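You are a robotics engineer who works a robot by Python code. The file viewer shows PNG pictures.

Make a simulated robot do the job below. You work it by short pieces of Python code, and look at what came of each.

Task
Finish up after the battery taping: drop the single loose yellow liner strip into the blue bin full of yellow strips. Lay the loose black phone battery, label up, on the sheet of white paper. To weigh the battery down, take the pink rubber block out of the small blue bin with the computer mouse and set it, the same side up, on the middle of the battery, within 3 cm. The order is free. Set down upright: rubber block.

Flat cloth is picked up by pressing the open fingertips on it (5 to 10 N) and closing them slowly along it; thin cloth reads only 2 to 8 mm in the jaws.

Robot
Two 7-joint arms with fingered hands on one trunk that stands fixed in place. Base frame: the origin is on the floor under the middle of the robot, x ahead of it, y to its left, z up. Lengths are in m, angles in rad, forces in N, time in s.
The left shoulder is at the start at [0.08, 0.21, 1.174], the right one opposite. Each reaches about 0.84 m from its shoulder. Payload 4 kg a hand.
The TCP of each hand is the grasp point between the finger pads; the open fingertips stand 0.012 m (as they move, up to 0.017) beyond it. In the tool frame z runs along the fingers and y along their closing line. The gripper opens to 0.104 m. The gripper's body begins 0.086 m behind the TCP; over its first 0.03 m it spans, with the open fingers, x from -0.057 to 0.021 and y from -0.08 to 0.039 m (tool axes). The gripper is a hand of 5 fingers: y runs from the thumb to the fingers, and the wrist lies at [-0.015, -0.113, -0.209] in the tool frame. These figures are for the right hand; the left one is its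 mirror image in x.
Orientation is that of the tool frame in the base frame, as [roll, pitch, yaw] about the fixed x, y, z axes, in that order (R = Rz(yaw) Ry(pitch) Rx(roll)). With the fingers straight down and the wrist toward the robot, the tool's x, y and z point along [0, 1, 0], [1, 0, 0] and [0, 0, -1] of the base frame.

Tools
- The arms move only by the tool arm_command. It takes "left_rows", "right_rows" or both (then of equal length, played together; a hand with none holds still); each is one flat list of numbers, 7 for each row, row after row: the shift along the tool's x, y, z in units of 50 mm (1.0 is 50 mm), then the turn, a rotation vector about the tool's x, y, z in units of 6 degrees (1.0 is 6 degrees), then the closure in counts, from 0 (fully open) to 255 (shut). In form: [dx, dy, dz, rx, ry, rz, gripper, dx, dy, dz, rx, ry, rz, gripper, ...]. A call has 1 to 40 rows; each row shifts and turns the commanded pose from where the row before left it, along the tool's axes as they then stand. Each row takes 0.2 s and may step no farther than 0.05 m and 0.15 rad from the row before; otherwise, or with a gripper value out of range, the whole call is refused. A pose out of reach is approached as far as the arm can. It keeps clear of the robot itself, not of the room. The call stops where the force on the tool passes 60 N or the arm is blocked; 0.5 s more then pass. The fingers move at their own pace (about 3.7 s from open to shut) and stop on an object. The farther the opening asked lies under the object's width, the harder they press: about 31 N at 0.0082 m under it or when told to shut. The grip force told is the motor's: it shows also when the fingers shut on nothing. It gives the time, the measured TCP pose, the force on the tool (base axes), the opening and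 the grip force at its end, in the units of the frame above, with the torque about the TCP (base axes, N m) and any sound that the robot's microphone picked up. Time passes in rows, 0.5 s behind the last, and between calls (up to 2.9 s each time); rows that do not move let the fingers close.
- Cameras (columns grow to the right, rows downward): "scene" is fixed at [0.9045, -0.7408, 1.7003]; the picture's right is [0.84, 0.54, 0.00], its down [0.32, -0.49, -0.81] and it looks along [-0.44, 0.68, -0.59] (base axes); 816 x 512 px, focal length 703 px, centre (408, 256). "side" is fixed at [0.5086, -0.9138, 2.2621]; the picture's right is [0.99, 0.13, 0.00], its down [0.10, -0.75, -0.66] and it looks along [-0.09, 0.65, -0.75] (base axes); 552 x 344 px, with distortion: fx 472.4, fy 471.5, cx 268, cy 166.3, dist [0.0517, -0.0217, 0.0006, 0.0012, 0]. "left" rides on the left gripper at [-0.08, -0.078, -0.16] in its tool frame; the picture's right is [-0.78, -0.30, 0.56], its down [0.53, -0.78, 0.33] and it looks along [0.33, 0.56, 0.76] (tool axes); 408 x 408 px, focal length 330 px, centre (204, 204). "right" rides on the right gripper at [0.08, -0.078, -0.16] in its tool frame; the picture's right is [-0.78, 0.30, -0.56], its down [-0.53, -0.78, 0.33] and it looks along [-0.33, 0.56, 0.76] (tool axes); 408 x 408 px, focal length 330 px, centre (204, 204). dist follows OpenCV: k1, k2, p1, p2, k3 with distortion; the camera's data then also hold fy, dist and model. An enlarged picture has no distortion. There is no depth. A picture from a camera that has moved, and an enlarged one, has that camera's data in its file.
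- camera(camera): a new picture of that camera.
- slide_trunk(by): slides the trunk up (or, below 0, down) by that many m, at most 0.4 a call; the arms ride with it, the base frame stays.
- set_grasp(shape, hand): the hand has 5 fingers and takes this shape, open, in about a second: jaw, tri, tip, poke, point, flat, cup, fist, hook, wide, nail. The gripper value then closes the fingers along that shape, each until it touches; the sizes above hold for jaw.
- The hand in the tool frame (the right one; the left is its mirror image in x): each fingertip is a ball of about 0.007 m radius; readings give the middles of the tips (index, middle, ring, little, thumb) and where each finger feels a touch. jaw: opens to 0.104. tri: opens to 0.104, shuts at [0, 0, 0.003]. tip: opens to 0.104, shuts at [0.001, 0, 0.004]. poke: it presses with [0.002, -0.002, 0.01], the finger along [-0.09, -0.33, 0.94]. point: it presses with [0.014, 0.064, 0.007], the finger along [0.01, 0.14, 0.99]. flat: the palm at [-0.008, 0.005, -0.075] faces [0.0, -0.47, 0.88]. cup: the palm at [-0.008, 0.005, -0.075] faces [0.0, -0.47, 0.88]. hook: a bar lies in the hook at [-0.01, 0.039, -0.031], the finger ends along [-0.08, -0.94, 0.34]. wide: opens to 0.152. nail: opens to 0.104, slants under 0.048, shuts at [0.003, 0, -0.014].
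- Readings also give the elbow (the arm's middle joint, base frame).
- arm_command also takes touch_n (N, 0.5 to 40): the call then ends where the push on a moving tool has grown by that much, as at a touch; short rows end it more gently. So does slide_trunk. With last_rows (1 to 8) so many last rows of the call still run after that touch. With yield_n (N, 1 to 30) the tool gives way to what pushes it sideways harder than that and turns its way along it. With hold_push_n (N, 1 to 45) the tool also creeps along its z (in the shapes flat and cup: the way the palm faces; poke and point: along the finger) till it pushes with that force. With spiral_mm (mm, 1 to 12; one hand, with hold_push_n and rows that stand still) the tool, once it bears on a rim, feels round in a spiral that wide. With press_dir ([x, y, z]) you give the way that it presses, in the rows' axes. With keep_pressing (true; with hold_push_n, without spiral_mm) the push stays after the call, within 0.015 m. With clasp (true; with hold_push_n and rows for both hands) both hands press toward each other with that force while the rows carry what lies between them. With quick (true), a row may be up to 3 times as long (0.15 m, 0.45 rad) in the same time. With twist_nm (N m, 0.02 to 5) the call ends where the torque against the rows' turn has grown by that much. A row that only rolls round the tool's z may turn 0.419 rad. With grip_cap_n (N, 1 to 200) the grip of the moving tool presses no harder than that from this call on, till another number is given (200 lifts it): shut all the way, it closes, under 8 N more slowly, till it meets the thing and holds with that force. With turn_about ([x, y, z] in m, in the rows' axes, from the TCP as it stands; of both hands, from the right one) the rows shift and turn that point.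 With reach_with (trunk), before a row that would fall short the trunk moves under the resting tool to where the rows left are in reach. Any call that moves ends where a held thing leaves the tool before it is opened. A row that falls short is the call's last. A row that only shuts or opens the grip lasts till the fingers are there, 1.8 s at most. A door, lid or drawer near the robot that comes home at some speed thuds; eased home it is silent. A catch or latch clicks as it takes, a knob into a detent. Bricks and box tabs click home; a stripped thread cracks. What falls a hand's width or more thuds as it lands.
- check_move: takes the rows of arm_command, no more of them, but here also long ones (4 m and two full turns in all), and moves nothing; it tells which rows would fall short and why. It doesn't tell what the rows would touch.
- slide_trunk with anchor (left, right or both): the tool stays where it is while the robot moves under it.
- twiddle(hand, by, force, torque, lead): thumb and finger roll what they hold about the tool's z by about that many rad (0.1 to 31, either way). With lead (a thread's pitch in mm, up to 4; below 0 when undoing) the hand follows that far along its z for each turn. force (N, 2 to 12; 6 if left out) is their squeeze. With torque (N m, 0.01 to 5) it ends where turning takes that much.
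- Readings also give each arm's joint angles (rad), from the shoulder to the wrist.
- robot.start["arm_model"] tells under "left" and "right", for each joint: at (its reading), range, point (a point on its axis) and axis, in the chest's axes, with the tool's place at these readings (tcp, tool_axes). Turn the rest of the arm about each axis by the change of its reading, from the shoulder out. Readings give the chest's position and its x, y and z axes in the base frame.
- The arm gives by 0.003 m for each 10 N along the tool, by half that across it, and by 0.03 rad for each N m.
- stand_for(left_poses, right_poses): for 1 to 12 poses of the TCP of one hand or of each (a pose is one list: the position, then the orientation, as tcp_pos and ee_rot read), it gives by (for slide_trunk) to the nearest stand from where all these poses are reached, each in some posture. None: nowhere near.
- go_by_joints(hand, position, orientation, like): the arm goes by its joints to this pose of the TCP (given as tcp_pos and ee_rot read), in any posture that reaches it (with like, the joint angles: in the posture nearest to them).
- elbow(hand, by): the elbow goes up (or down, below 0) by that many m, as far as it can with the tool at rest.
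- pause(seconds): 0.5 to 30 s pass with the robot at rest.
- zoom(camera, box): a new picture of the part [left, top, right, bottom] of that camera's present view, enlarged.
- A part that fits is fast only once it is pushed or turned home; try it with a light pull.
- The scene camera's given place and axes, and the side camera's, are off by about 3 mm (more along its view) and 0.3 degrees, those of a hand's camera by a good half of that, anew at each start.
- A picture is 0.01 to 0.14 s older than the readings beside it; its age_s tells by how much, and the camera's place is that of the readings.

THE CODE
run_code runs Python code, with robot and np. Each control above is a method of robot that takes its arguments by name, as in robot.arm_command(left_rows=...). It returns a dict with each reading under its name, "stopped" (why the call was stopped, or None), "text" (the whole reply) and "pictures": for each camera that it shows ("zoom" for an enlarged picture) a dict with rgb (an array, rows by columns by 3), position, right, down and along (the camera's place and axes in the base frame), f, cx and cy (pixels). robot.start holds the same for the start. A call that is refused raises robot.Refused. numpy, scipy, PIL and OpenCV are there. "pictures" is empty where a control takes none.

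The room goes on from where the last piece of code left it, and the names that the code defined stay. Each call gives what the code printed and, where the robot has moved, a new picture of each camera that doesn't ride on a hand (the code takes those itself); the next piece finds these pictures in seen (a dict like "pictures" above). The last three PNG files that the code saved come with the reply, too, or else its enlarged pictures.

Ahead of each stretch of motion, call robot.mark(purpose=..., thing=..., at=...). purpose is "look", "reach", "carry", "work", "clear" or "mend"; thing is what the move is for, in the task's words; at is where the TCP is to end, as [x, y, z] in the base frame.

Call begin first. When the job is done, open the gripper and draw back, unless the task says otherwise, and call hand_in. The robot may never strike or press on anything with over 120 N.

Request:
begin()

```text
The code runs in /workdir/runs/start0.
time: 0.0
left_tcp_pos: [0.2672, 0.334, 1.0641]
left_ee_rot: [-3.14, 0.0, 1.57]
left_force: [0.4, 0.0, -0.8]
left_ft_torque: [-0.01, -0.01, -0.01]
left_opening: 0.1039
left_gripper_force: 0.0
left_shape: jaw
left_fingertips: [[-0.006, 0.0584, 0.0034], [0.0112, 0.0593, 0.0036], [0.0283, 0.0605, -0.0001], [0.043, 0.0574, -0.0191], [0.0001, -0.0585, 0.0018]]
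left_joint angles: [-1.342, -1.159, 2.512, 2.381, 1.651, -1.918, 0.367]
left_elbow: [0.0088, 0.4701, 1.0403]
right_tcp_pos: [0.4396, -0.3017, 1.0769]
right_ee_rot: [-3.139, 0.0, 1.571]
right_force: [0.6, 0.2, 0.5]
right_ft_torque: [0.0, -0.01, -0.01]
right_opening: 0.1037
right_gripper_force: 0.1
right_shape: jaw
right_fingertips: [[0.0067, 0.058, 0.003], [-0.0106, 0.0596, 0.0039], [-0.0279, 0.0589, 0.0004], [-0.0433, 0.0566, -0.0189], [-0.0007, -0.0594, 0.0018]]
right_joint angles: [1.257, 1.405, -0.958, 2.005, 1.265, -1.674, 0.576]
right_elbow: [0.1544, -0.4953, 1.1122]
trunk travel left (down, up): [-0.549, 0.291]
chest position: [0.0004, 0.0003, 1.1738]
chest axes: [[1.0, 0.0, -0.0014], [0.0, 1.0, 0.0], [0.0014, 0.0, 1.0]]
at 0 s; pictures: scene, side
```

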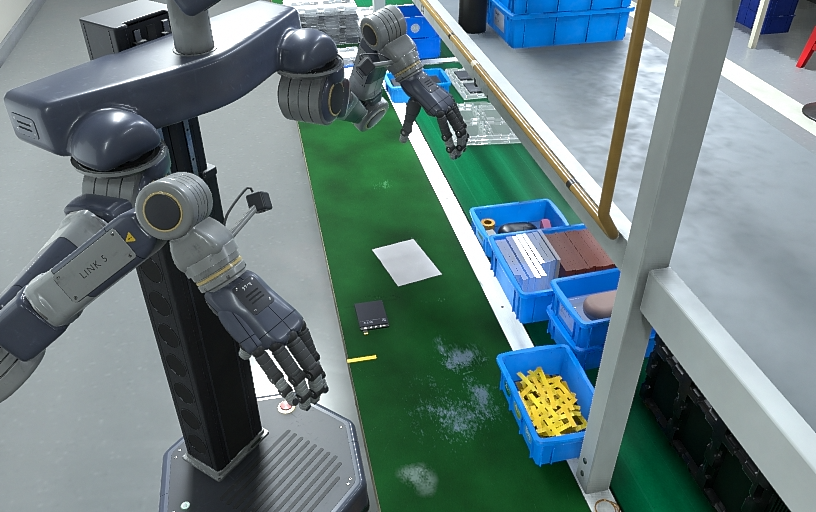

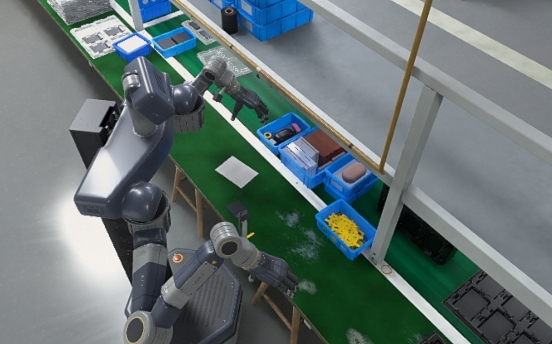

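```python
from PIL import Image
print(robot.start.keys())
for k,v in robot.start['pictures'].items():
    print(k,{a:b for a,b in v.items() if a!='rgb'})
def save(p,n): Image.fromarray(p['rgb'].astype(np.uint8)).save(n)
z1=robot.zoom(camera='scene',box=[330,280,430,380])['pictures']['zoom']
z2=robot.zoom(camera='scene',box=[460,180,580,280])['pictures']['zoom']
z3=robot.zoom(camera='side',box=[250,100,320,160])['pictures']['zoom']
save(z1,'z1.png');save(z2,'z2.png');save(z3,'z3.png')
print({a:b for a,b in z1.items() if a!='rgb'},z1['rgb'].shape)
print(robot.start['arm_model'])
```

```text
dict_keys(['stopped', 'text', 'time', 'left_tcp_pos', 'left_ee_rot', 'left_force', 'left_ft_torque', 'left_opening', 'left_gripper_force', 'left_shape', 'left_fingertips', 'left_joint angles', 'left_elbow', 'right_tcp_pos', 'right_ee_rot', 'right_force', 'right_ft_torque', 'right_opening', 'right_gripper_force', 'right_shape', 'right_fingertips', 'right_joint angles', 'right_elbow', 'trunk travel left (down, up)', 'chest position', 'chest axes', 'pictures', 'arm_model'])
scene {'position': array([ 0.9045, -0.7408,  1.7003]), 'right': array([0.8416, 0.5402, 0.    ]), 'down': array([ 0.3165, -0.4931, -0.8104]), 'along': array([-0.4377,  0.682 , -0.5859]), 'f': 703.4, 'cx': 408.0, 'cy': 256.0, 'age_s': 0.064}
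right {'position': array([ 0.3621, -0.2213,  1.2382]), 'right': array([ 0.2961, -0.7766,  0.556 ]), 'down': array([-0.7777, -0.534 , -0.3317]), 'along': array([ 0.5544, -0.3342, -0.7621]), 'f': 330.4, 'cx': 204.0, 'cy': 204.0, 'age_s': 0.025}
left {'position': array([0.1896, 0.2543, 1.2248]), 'right': array([-0.2982, -0.7753, -0.5568]), 'down': array([-0.7766,  0.5361, -0.3307]), 'along': array([ 0.5548,  0.3338, -0.7621]), 'f': 330.4, 'cx': 204.0, 'cy': 204.0, 'age_s': 0.034}
side {'position': array([ 0.5086, -0.9138,  2.2621]), 'right': array([0.9909, 0.1348, 0.    ]), 'down': array([ 0.1015, -0.746 , -0.6582]), 'along': array([-0.0887,  0.6522, -0.7529]), 'f': 472.4, 'cx': 268.0, 'cy': 166.3, 'fy': 471.5, 'dist': array([ 0.0517, -0.0217,  0.0006,  0.0012,  0.    ]), 'model': 'radial', 'age_s': 0.075}
{'position': array([ 0.9045, -0.7408,  1.7003]), 'right': array([0.8416, 0.5402, 0.    ]), 'down': array([ 0.3165, -0.4931, -0.8104]), 'along': array([-0.4377,  0.682 , -0.5859]), 'f': 3601.2, 'cx': 551.4, 'cy': -122.9, 'age_s': 0.064} (512, 816, 3)
{'left': {'at': [-1.34251, -1.1596, 2.51083, 2.38028, 1.65108, -1.91777, 0.36687], 'range': [[-1.8675, 1.8675], [-1.15192, 2.16421], [-2.56563, 2.56563], [0.03491, 2.56563], [-2.86234, 2.86234], [-2.00713, 2.00713], [-3.00197, 3.00197]], 'point': [[0.0783, 0.21, 0.0702], [0.0784, 0.21, 0.0002], [0.0598, 0.2903, -0.0358], [0.0063, 0.4689, -0.1346], [0.0495, 0.4177, -0.0629], [0.1505, 0.3489, 0.1004], [0.1927, 0.3489, 0.0446]], 'axis': [[-0.0014, 0.0, 1.0], [-0.9741, -0.2263, -0.0013], [0.2069, -0.8929, 0.3999], [0.8407, -0.0468, -0.5395], [-0.495, 0.3374, -0.8007], [-0.2862, -0.9334, -0.2164], [-0.6032, 0.0, 0.7976]], 'slides': [False, False, False, False, False, False, False], 'tcp': [0.2643, 0.3339, -0.1086], 'tool_axes': [[0.0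, 1.0, 0.0], [1.0, 0.0, 0.0017], [0.0017, 0.0, -1.0]]}, 'right': {'at': [1.25664, 1.40499, -0.95749, 2.00521, 1.26484, -1.67412, 0.57631], 'range': [[-1.8675, 1.8675], [-1.15192, 2.16421], [-2.56563, 2.56563], [0.03491, 2.56563], [-2.86234, 2.86234], [-2.00713, 2.00713], [-3.00197, 3.00197]], 'point': [[0.0783, -0.21, 0.0702], [0.0784, -0.21, 0.0002], [0.1059, -0.2945, -0.0146], [0.1538, -0.4947, -0.0606], [0.1993, -0.427, -0.0062], [0.3224, -0.3164, 0.1132], [0.3646, -0.3164, 0.0574]], 'axis': [[0.0014, 0.0, -1.0], [-0.9511, -0.3089, -0.0013], [0.3049, -0.938, -0.1647], [-0.5069, -0.3063, 0.8058], [0.603, 0.542, 0.5853], [0.4347, -0.8385, 0.3286], [0.6031, 0.0, -0.7977]], 'slides': [False, False, False, False, False, False, False], 'tcp': [0.4362, -0.3014, -0.0958], 'tool_axes': [[0.0001, 1.0, 0.0], [1.0, -0.0001, 0.0016], [0.0016, 0.0, -1.0]]}}
at 0 s; pictures: z1.png, z2.png, z3.png
```

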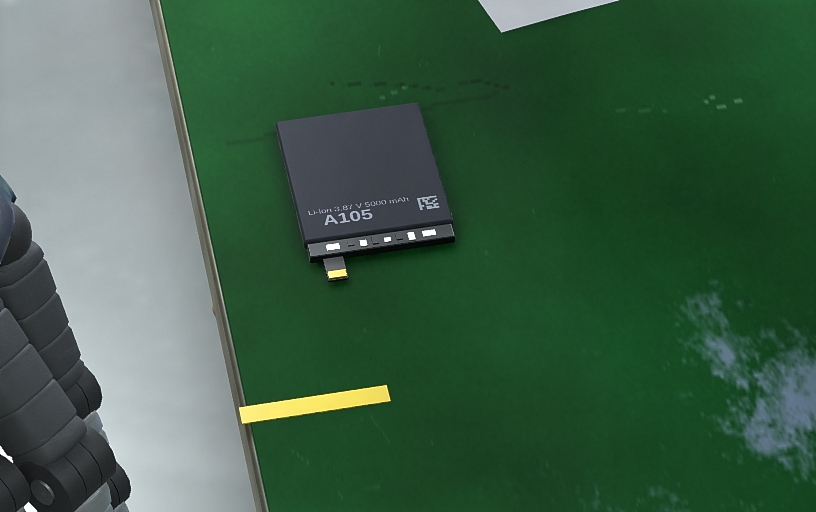

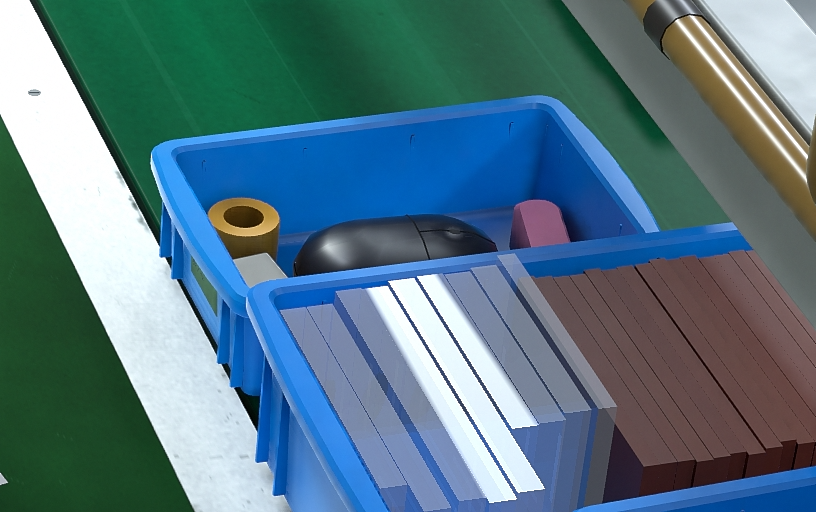

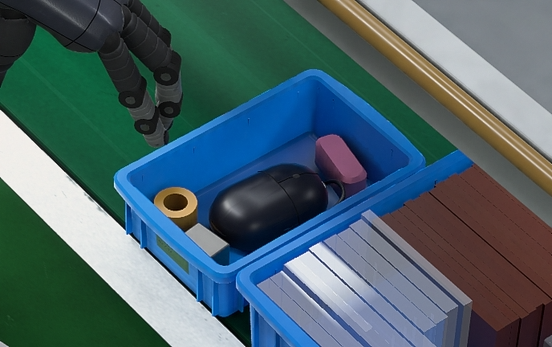

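```python
L0=robot.camera(camera='left')['pictures']['left'];R0=robot.camera(camera='right')['pictures']['right']
def up(p,n,s=2):
    im=Image.fromarray(p['rgb'].astype(np.uint8)); im.resize((im.width*s,im.height*s),Image.LANCZOS).save(n)
up(L0,'l.png');up(R0,'r.png')
S0=robot.camera(camera='side')['pictures']['side'];up(S0,'s.png',3)
```

```text
at 0 s; pictures: l.png, r.png, s.png
```

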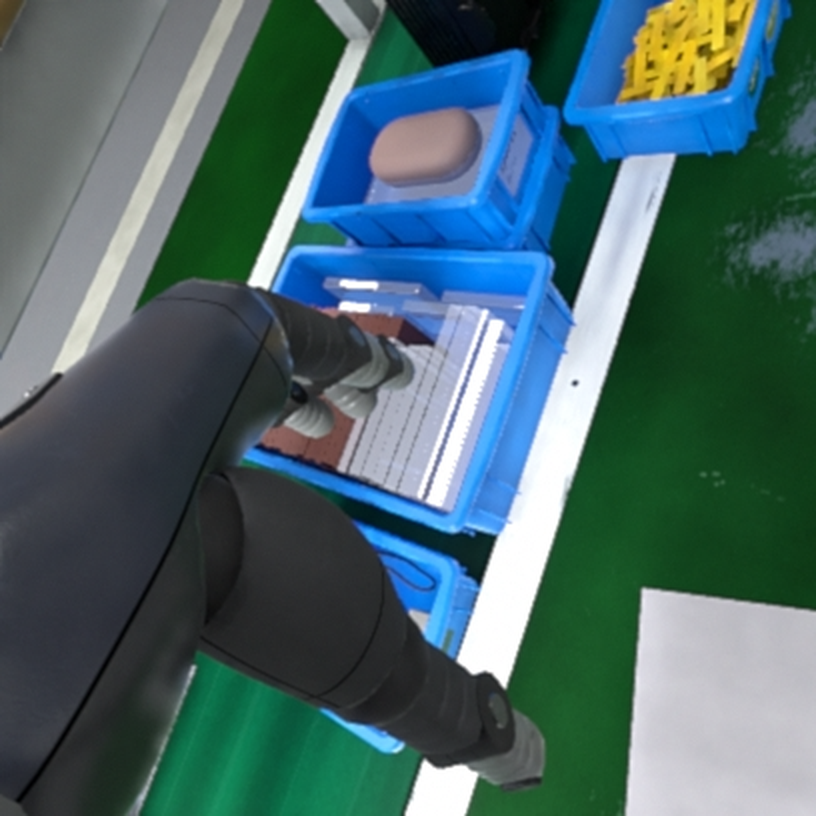

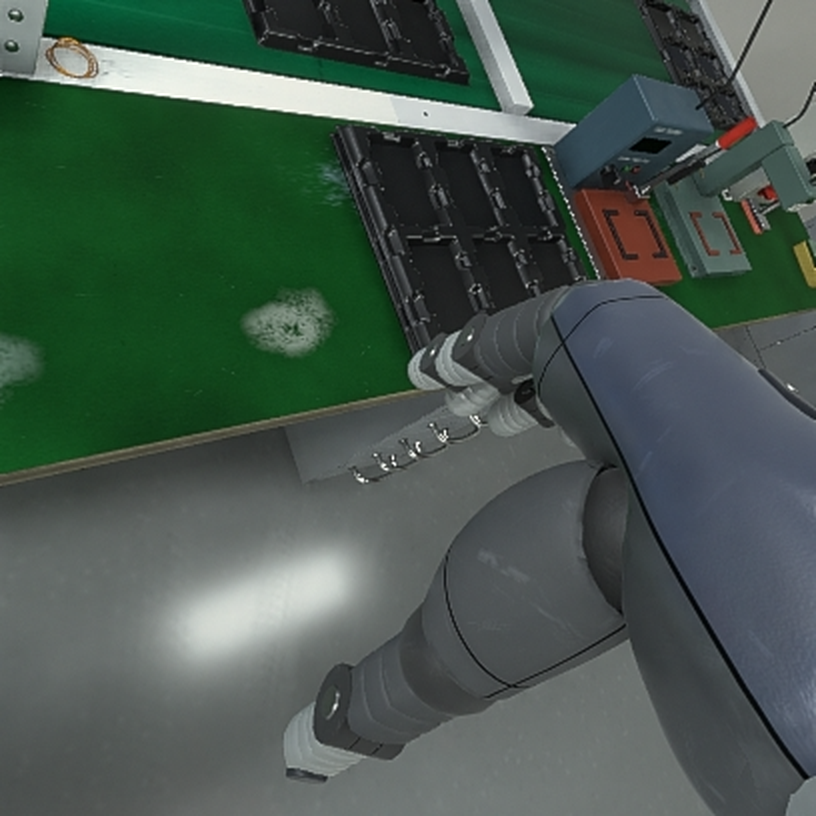

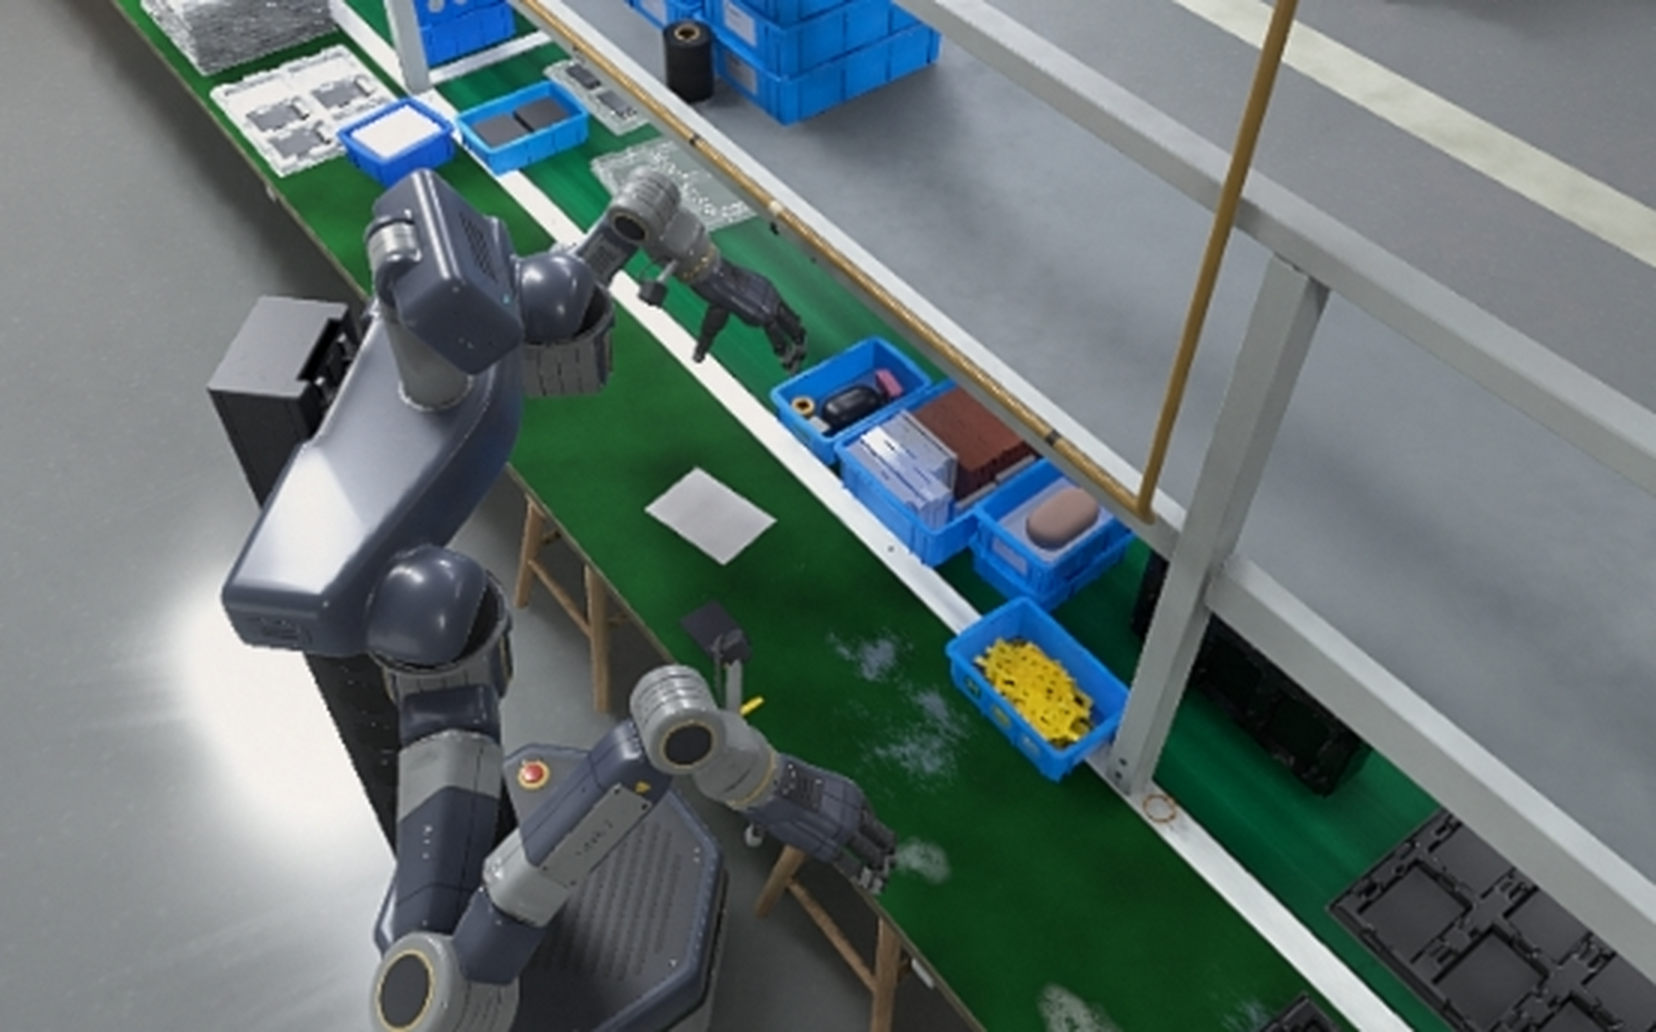

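```python
import cv2
def ray(p,u,v):
    d=p['along']+p['right']*(u-p['cx'])/p['f']+p['down']*(v-p['cy'])/p.get('fy',p['f'])
    return np.array(p['position']),d/np.linalg.norm(d)
def onz(p,u,v,z):
    o,d=ray(p,u,v); return o+d*(z-o[2])/d[2]
def tri(*obs):
    A=np.zeros((3,3));b=np.zeros(3);rs=[]
    for p,u,v in obs:
        o,d=ray(p,u,v);M=np.eye(3)-np.outer(d,d);A+=M;b+=M@o;rs.append((o,M))
    x=np.linalg.solve(A,b)
    return x,[round(float(np.linalg.norm(M@(x-o))),4) for o,M in rs]
def proj(p,X):
    d=np.array(X)-p['position'];z=d@p['along']
    return np.array([p['cx']+p['f']*(d@p['right'])/z,p['cy']+p.get('fy',p['f'])*(d@p['down'])/z])
def Z(c,box): return robot.zoom(camera=c,box=box)['pictures']['zoom']
np.set_printoptions(precision=4,suppress=True)
pa=Z('scene',[340,220,476,305]);pb=Z('side',[191,143,283,200]);pc=Z('left',[270,270,408,408])
save(pa,'a.png');up(pb,'b.png');up(pc,'c.png')
for p in (pa,pb,pc): print(p['f'],p['cx'],p['cy'],p['rgb'].shape)
```

```text
4220.1 408.0 217.0 (512, 816, 3)
2837.7 461.9 141.9 (347, 552, 3)
976.8 -195.1 -195.1 (408, 408, 3)
at 0 s; pictures: a.png, b.png, c.png
```

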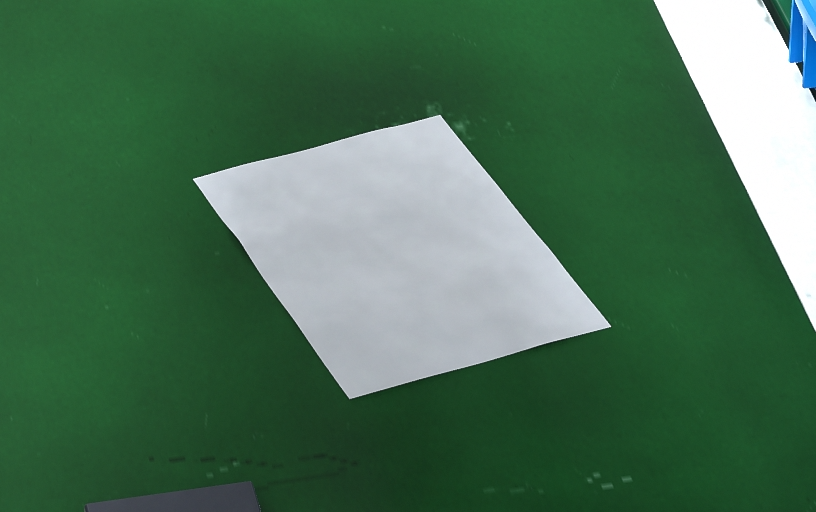

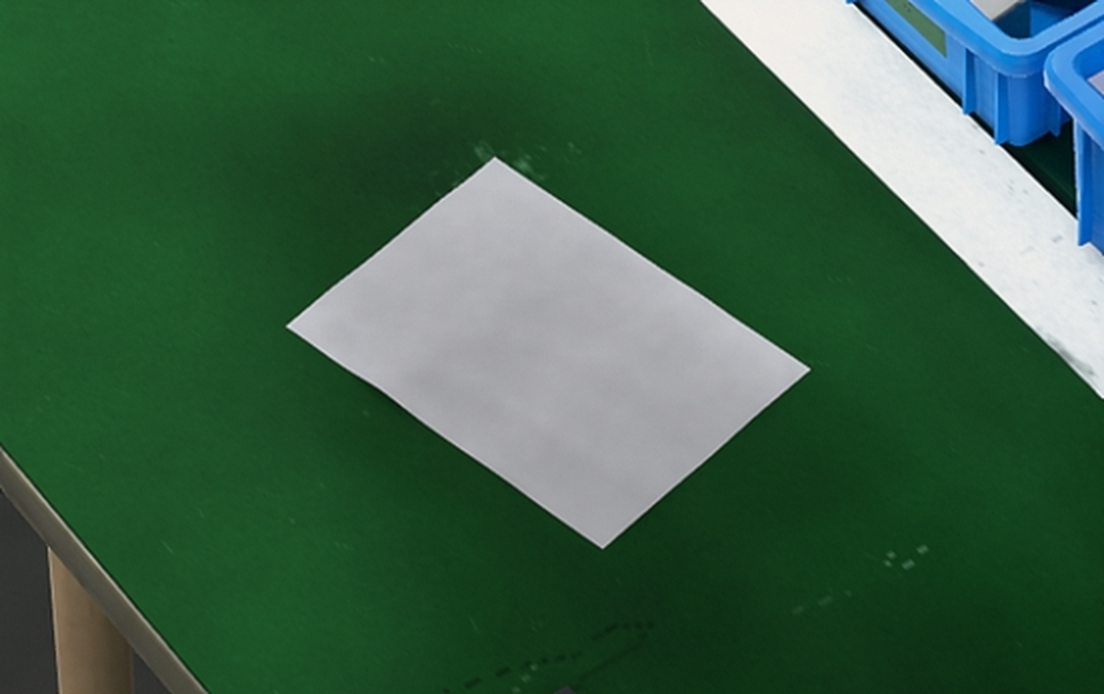

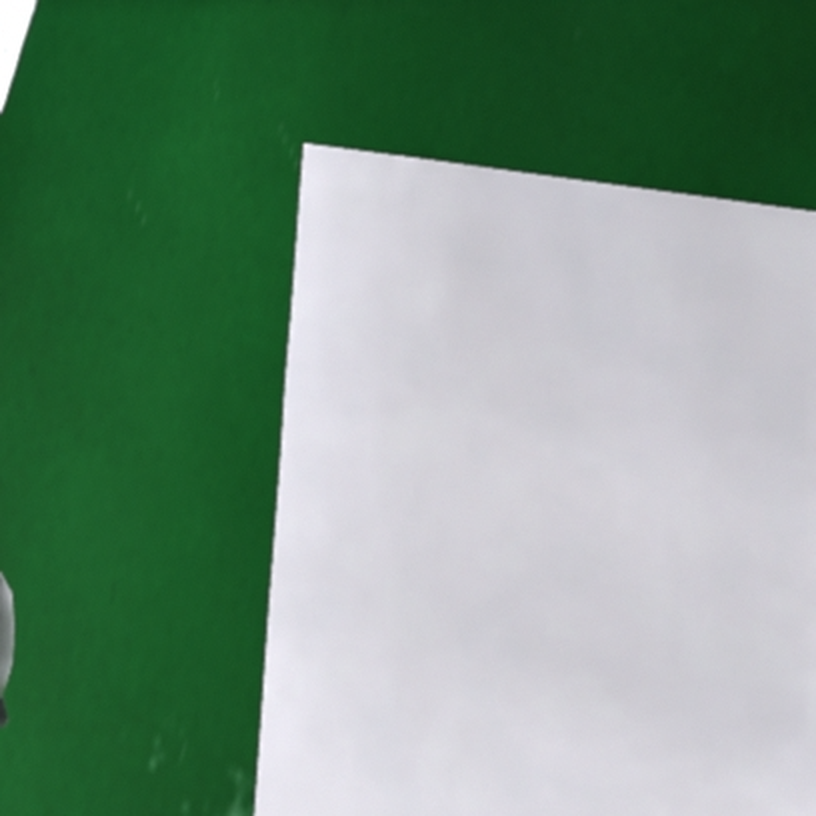

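```python
A=[(193,179),(441,115),(611,326),(350,399)];B=[(286,326),(495,157),(811,369),(603,549)]
for a,b in zip(A,B): print(tri((pa,*a),(pb,b[0]/2,b[1]/2)))
print(tri((pa,611,326),(pb,811/2,369/2),(pc,304/2,143/2)))
print(tri((pa,611,326),(pc,304/2,143/2)))
print(tri((pb,811/2,369/2),(pc,304/2,143/2)))
sa=Z('scene',[330,335,394,375]);sb=Z('side',[210,192,290,242]);sc=Z('scene',[340,295,410,340])
save(sa,'a.png');up(sb,'b.png');save(sc,'c.png')
```

```text
(array([0.1104, 0.3441, 0.7499]), [0.0019, 0.0019])
(array([0.1683, 0.4332, 0.7501]), [0.0018, 0.0018])
(array([0.2964, 0.3485, 0.7515]), [0.0016, 0.0016])
(array([0.2382, 0.2605, 0.7506]), [0.0015, 0.0015])
(array([0.2966, 0.3469, 0.7527]), [0.0013, 0.002, 0.0008])
(array([0.2963, 0.3464, 0.7515]), [0.0001, 0.0001])
(array([0.2966, 0.3464, 0.7552]), [0.0012, 0.0012])
at 0 s; pictures: a.png, b.png, c.png
```

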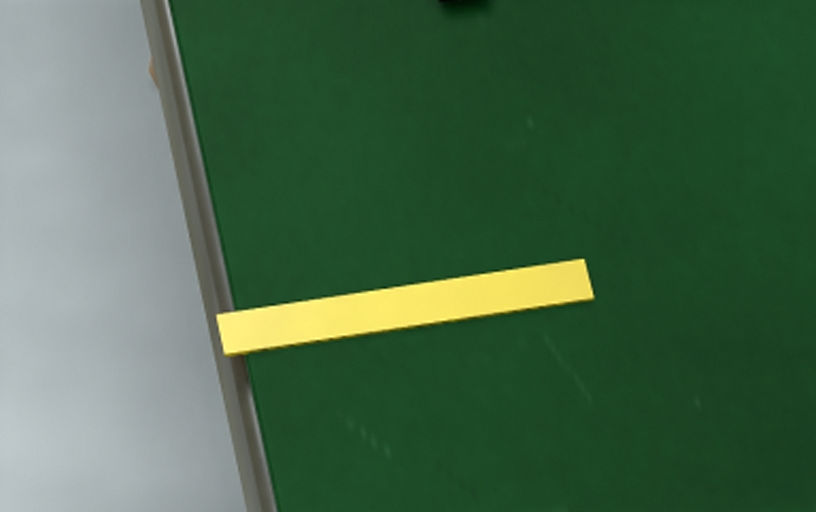

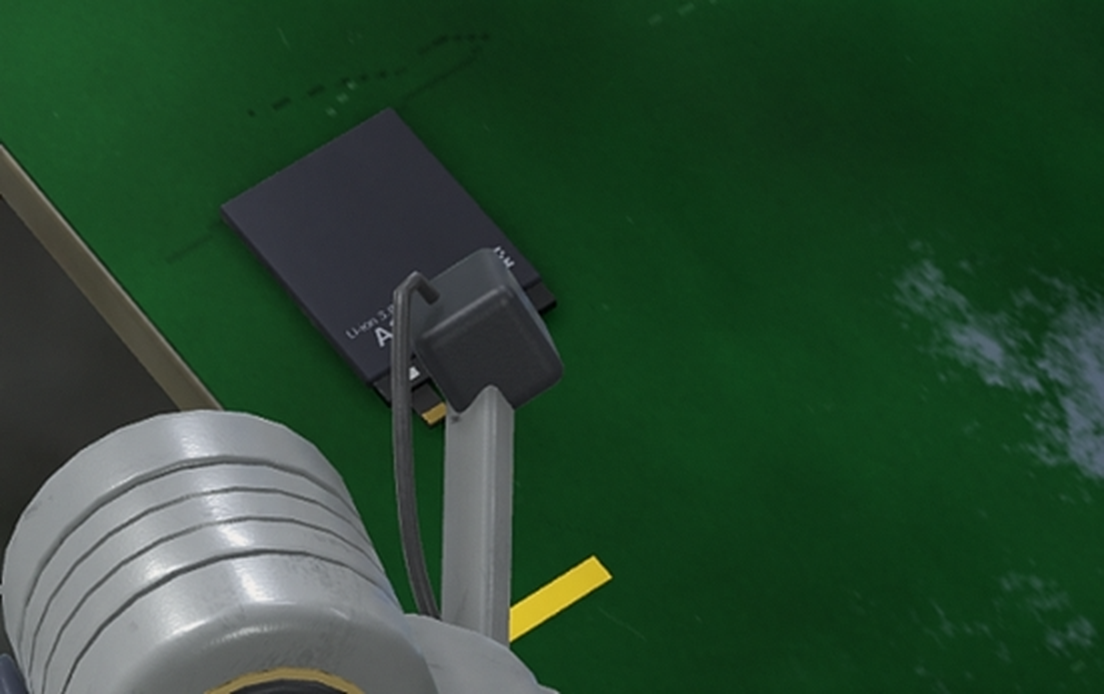

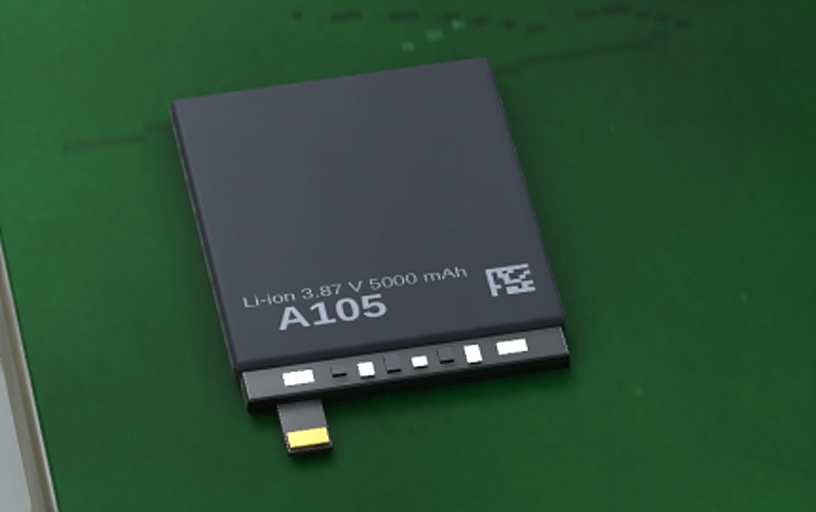

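```python
print(tri((sa,584,259),(sb,594/2,555/2)),tri((sa,594,297),(sb,612/2,575/2)))
ST=np.array([onz(sa,*q,0.751) for q in [(216,315),(584,259),(594,297),(225,354)]]);print(ST,ST.mean(0),np.linalg.norm(ST[1]-ST[0]),np.linalg.norm(ST[2]-ST[1]),np.degrees(np.arctan2(*(ST[1]-ST[0])[[1,0]])))
print(tri((sc,171,101),(sb,221/2,207/2)),tri((sc,487,57),(sb,390/2,108/2)))
BT=np.array([onz(sc,*q,0.755) for q in [(171,101),(487,57),(564,316),(235,366)]]);print(BT,BT.mean(0),np.linalg.norm(BT[1]-BT[0]),np.linalg.norm(BT[2]-BT[1]),np.degrees(np.arctan2(*(BT[1]-BT[0])[[1,0]])),np.degrees(np.arctan2(*(BT[1]-BT[2])[[1,0]])))
print([onz(sc,*q,0.754) for q in [(249,403),(569,353),(290,452),(331,446)]])
E=np.array([onz(sa,*q,0.75) for q in [(170,0),(276,511),(141,0),(247,511)]]);print(E,np.degrees(np.arctan2(*(E[0]-E[1])[[1,0]])))
ya=Z('scene',[465,335,665,475]);yb=Z('side',[300,192,410,265]);yc=Z('left',[270,0,408,138])
save(ya,'a.png');up(yb,'b.png');up(yc,'c.png')
```

```text
(array([0.3188, 0.0585, 0.7499]), [0.0013, 0.0013]) (array([0.3247, 0.0528, 0.7498]), [0.0014, 0.0014])
[[0.2798 0.0162 0.751 ]
 [0.3194 0.0559 0.751 ]
 [0.3254 0.0501 0.751 ]
 [0.2859 0.0103 0.751 ]] [0.3026 0.0331 0.751 ] 0.05609016293997686 0.008361564509836208 45.052263696701104
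(array([0.1955, 0.1569, 0.7546]), [0.0017, 0.0017]) (array([0.237 , 0.199 , 0.7541]), [0.0014, 0.0014])
[[0.1959 0.1544 0.755 ]
 [0.2377 0.1964 0.755 ]
 [0.2902 0.1439 0.755 ]
 [0.2487 0.1014 0.755 ]] [0.2431 0.149  0.755 ] 0.0592339541186538 0.07422861438138396 45.11154500126704 135.0617097378929
[array([0.2558, 0.0958, 0.754 ]), array([0.2958, 0.1371, 0.754 ]), array([0.2693, 0.0893, 0.754 ]), array([0.2744, 0.0944, 0.754 ])]
[[ 0.2312  0.0693  0.75  ]
 [ 0.311  -0.0109  0.75  ]
 [ 0.2273  0.0669  0.75  ]
 [ 0.3074 -0.0132  0.75  ]] 134.8220682981591
at 0 s; pictures: a.png, b.png, c.png
```

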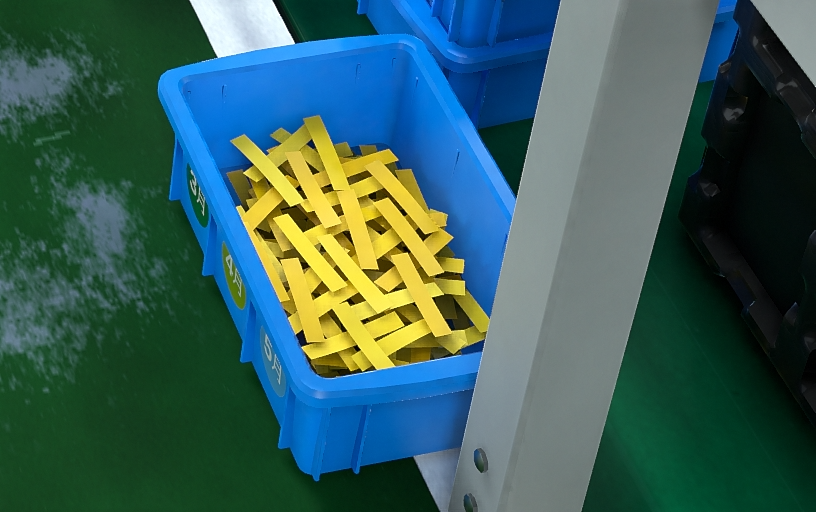

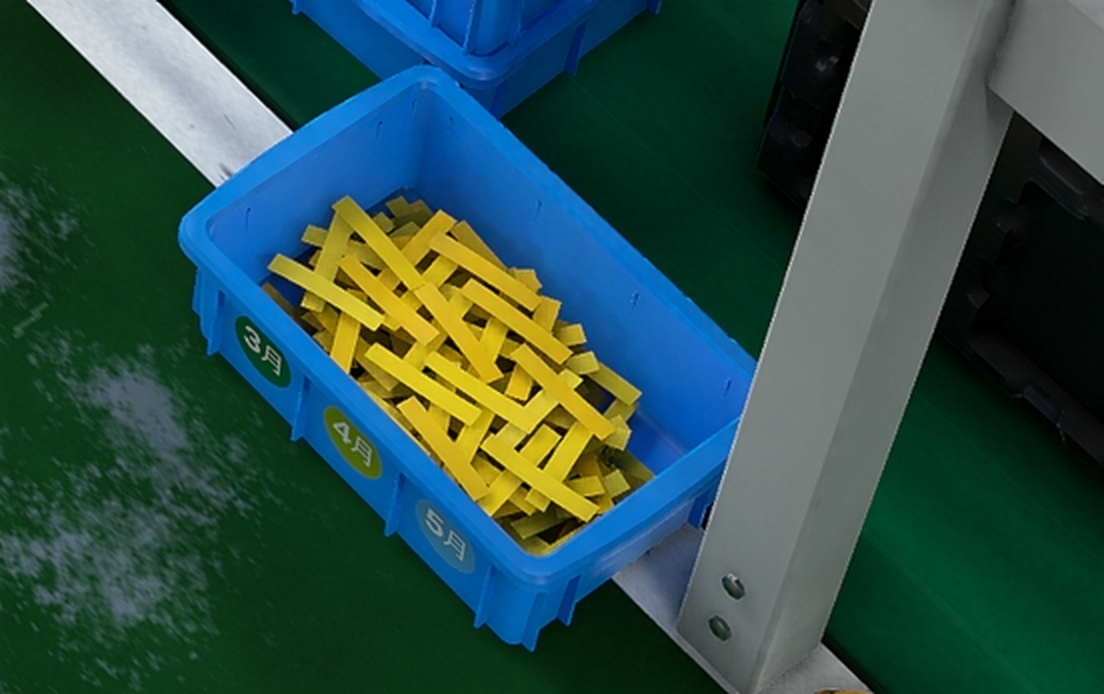

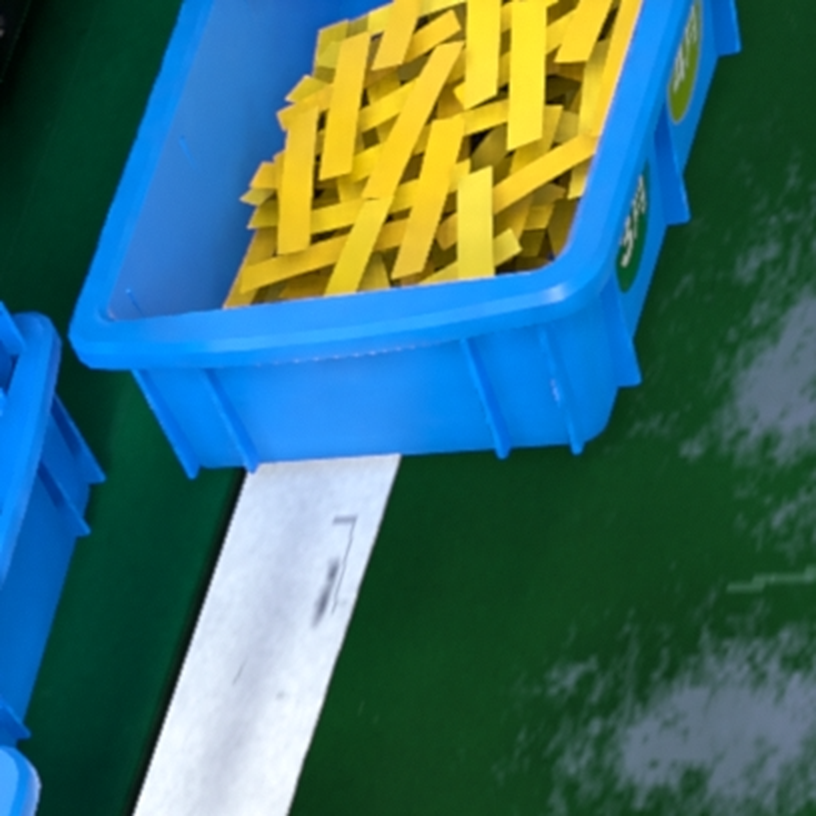

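```python
def uv(X): X=np.array(X); return np.array([(X[0]+X[1])/2**.5,(X[1]-X[0])/2**.5,X[2]])
def xy(U): return np.array([(U[0]-U[1])/2**.5,(U[0]+U[1])/2**.5,U[2]])
for a,b in [((168,78),(188,222)),((410,38),(428,70)),((315,392),(535,570)),((232,141),(268,267)),((320,115),(347,196)),((451,333),(613,430)),((316,479),(530,650))]:
    X,e=tri((ya,*a),(yb,b[0]/2,b[1]/2));print(X,uv(X),e)
ma=Z('scene',[455,175,591,260]);mb=Z('side',[240,102,332,160])
def crop(p,box,s,n):
    im=Image.fromarray(p['rgb'].astype(np.uint8)).crop(box); im.resize((im.width*s,im.height*s),Image.BICUBIC).save(n)
crop(ma,(60,120,700,420),2,'a.png');crop(mb,(90,50,450,320),4,'b.png')
```

```text
[0.5481 0.1204 0.8166] [ 0.4727 -0.3024  0.8166] [0.0018, 0.0018]
[0.6386 0.2044 0.8222] [ 0.596  -0.307   0.8222] [0.0012, 0.0012]
[ 0.6867 -0.0152  0.8119] [ 0.4748 -0.4963  0.8119] [0.0011, 0.0011]
[0.5824 0.1254 0.7868] [ 0.5004 -0.3231  0.7868] [0.0008, 0.0008]
[0.6119 0.1634 0.7884] [ 0.5482 -0.3172  0.7884] [0.0005, 0.0005]
[0.7188 0.0668 0.7884] [ 0.5555 -0.461   0.7884] [0.0001, 0.0001]
[ 0.6928 -0.0145  0.7553] [ 0.4797 -0.5002  0.7553] [0.0002, 0.0002]
at 0 s; pictures: a.png, b.png
```

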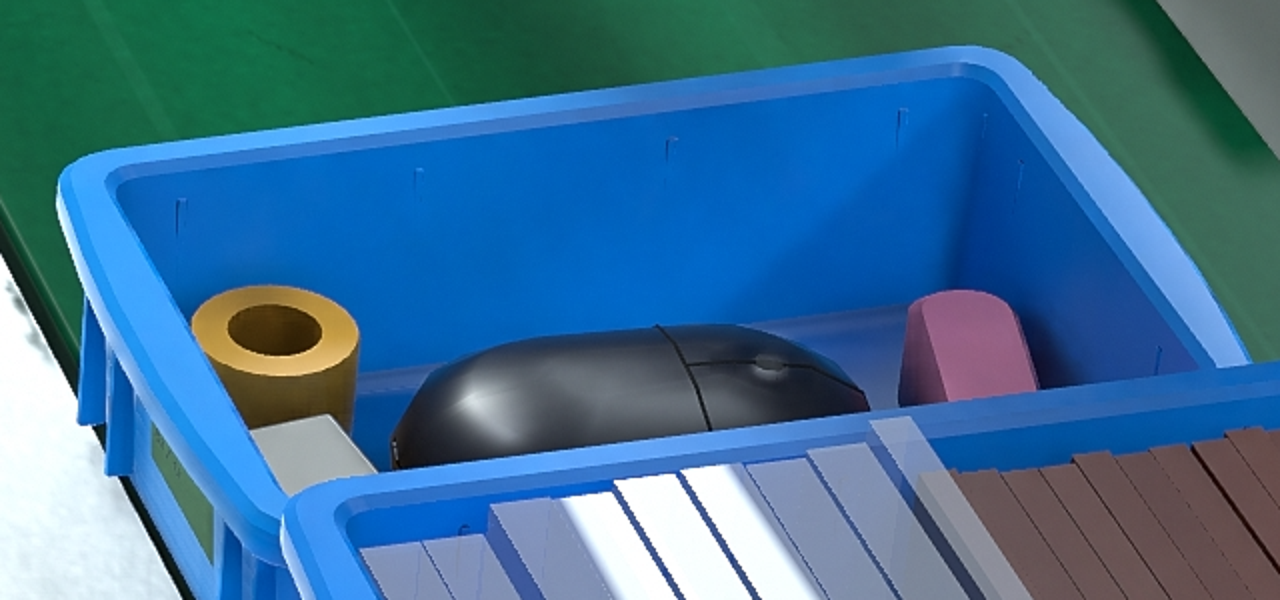

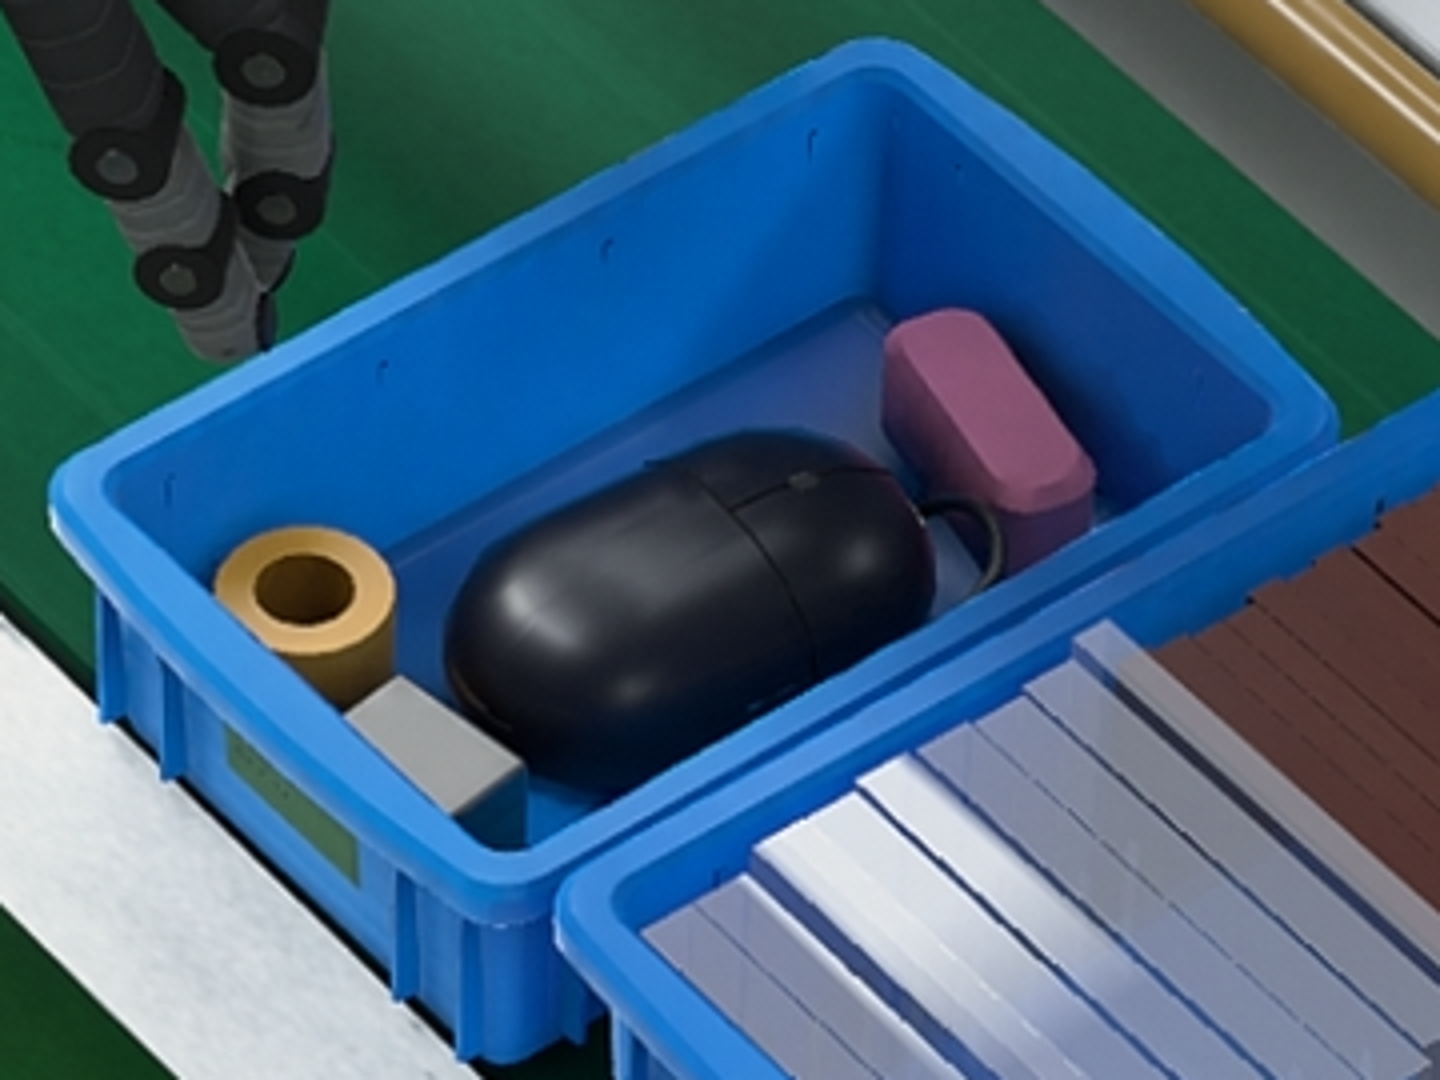

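```python
fa=lambda q:(60+q[0]/2,120+q[1]/2); fb=lambda q:(90+q[0]/4,50+q[1]/4)
for n,a,b in [('ring',(275,330),(306,589)),('wheel',(769,362),(802,481)),('grey',(328,414),(399,676)),('m1',(181,200),(170,476)),('m2',(419,169),(384,362)),('m3',(671,139),(608,241)),('m4',(902,109),(813,131)),('foot',(85,424),(106,722)),('foot2',(112,474),(170,779)),('blocktop far',(958,291),(935,312)),('blk corner',(920,303),(897,332)),('innercorner',(108,180),(95,480)),('innercorner2',(975,62),(875,62))]:
    X,e=tri((ma,*fa(a)),(mb,*fb(b)));print(n,X,uv(X),e)
# rail
ra=Z('scene',[500,120,700,290]);rb=Z('side',[310,110,430,210])
save(ra,'a.png');up(rb,'b.png')
rc=Z('scene',[400,0,620,140]);save(rc,'c.png')
```

```text
ring [0.3074 0.5446 0.7853] [0.6025 0.1678 0.7853] [0.0019, 0.0019]
wheel [0.3953 0.5846 0.7865] [0.6929 0.1338 0.7865] [0.0015, 0.0015]
grey [0.3268 0.5298 0.7804] [0.6058 0.1435 0.7804] [0.0016, 0.0016]
m1 [0.2808 0.5533 0.8023] [0.5898 0.1927 0.8023] [0.0022, 0.0022]
m2 [0.316  0.5879 0.8031] [0.6392 0.1922 0.8031] [0.002, 0.002]
m3 [0.3533 0.6264 0.8026] [0.6928 0.1931 0.8026] [0.0021, 0.0021]
m4 [0.3883 0.6607 0.8035] [0.7418 0.1927 0.8035] [0.0021, 0.0021]
foot [0.2712 0.5355 0.7548] [0.5704 0.1869 0.7548] [0.0017, 0.0017]
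foot2 [0.2852 0.521  0.7562] [0.5701 0.1667 0.7562] [0.0018, 0.0018]
blocktop far [0.4146 0.6355 0.783 ] [0.7425 0.1563 0.783 ] [0.0026, 0.0026]
blk corner [0.4077 0.6335 0.7788] [0.7362 0.1596 0.7788] [0.0026, 0.0026]
innercorner [0.2679 0.5462 0.8064] [0.5757 0.1968 0.8064] [0.0022, 0.0022]
innercorner2 [0.3986 0.6714 0.8126] [0.7565 0.1929 0.8126] [0.0022, 0.0022]
at 0 s; pictures: a.png, b.png, c.png
```

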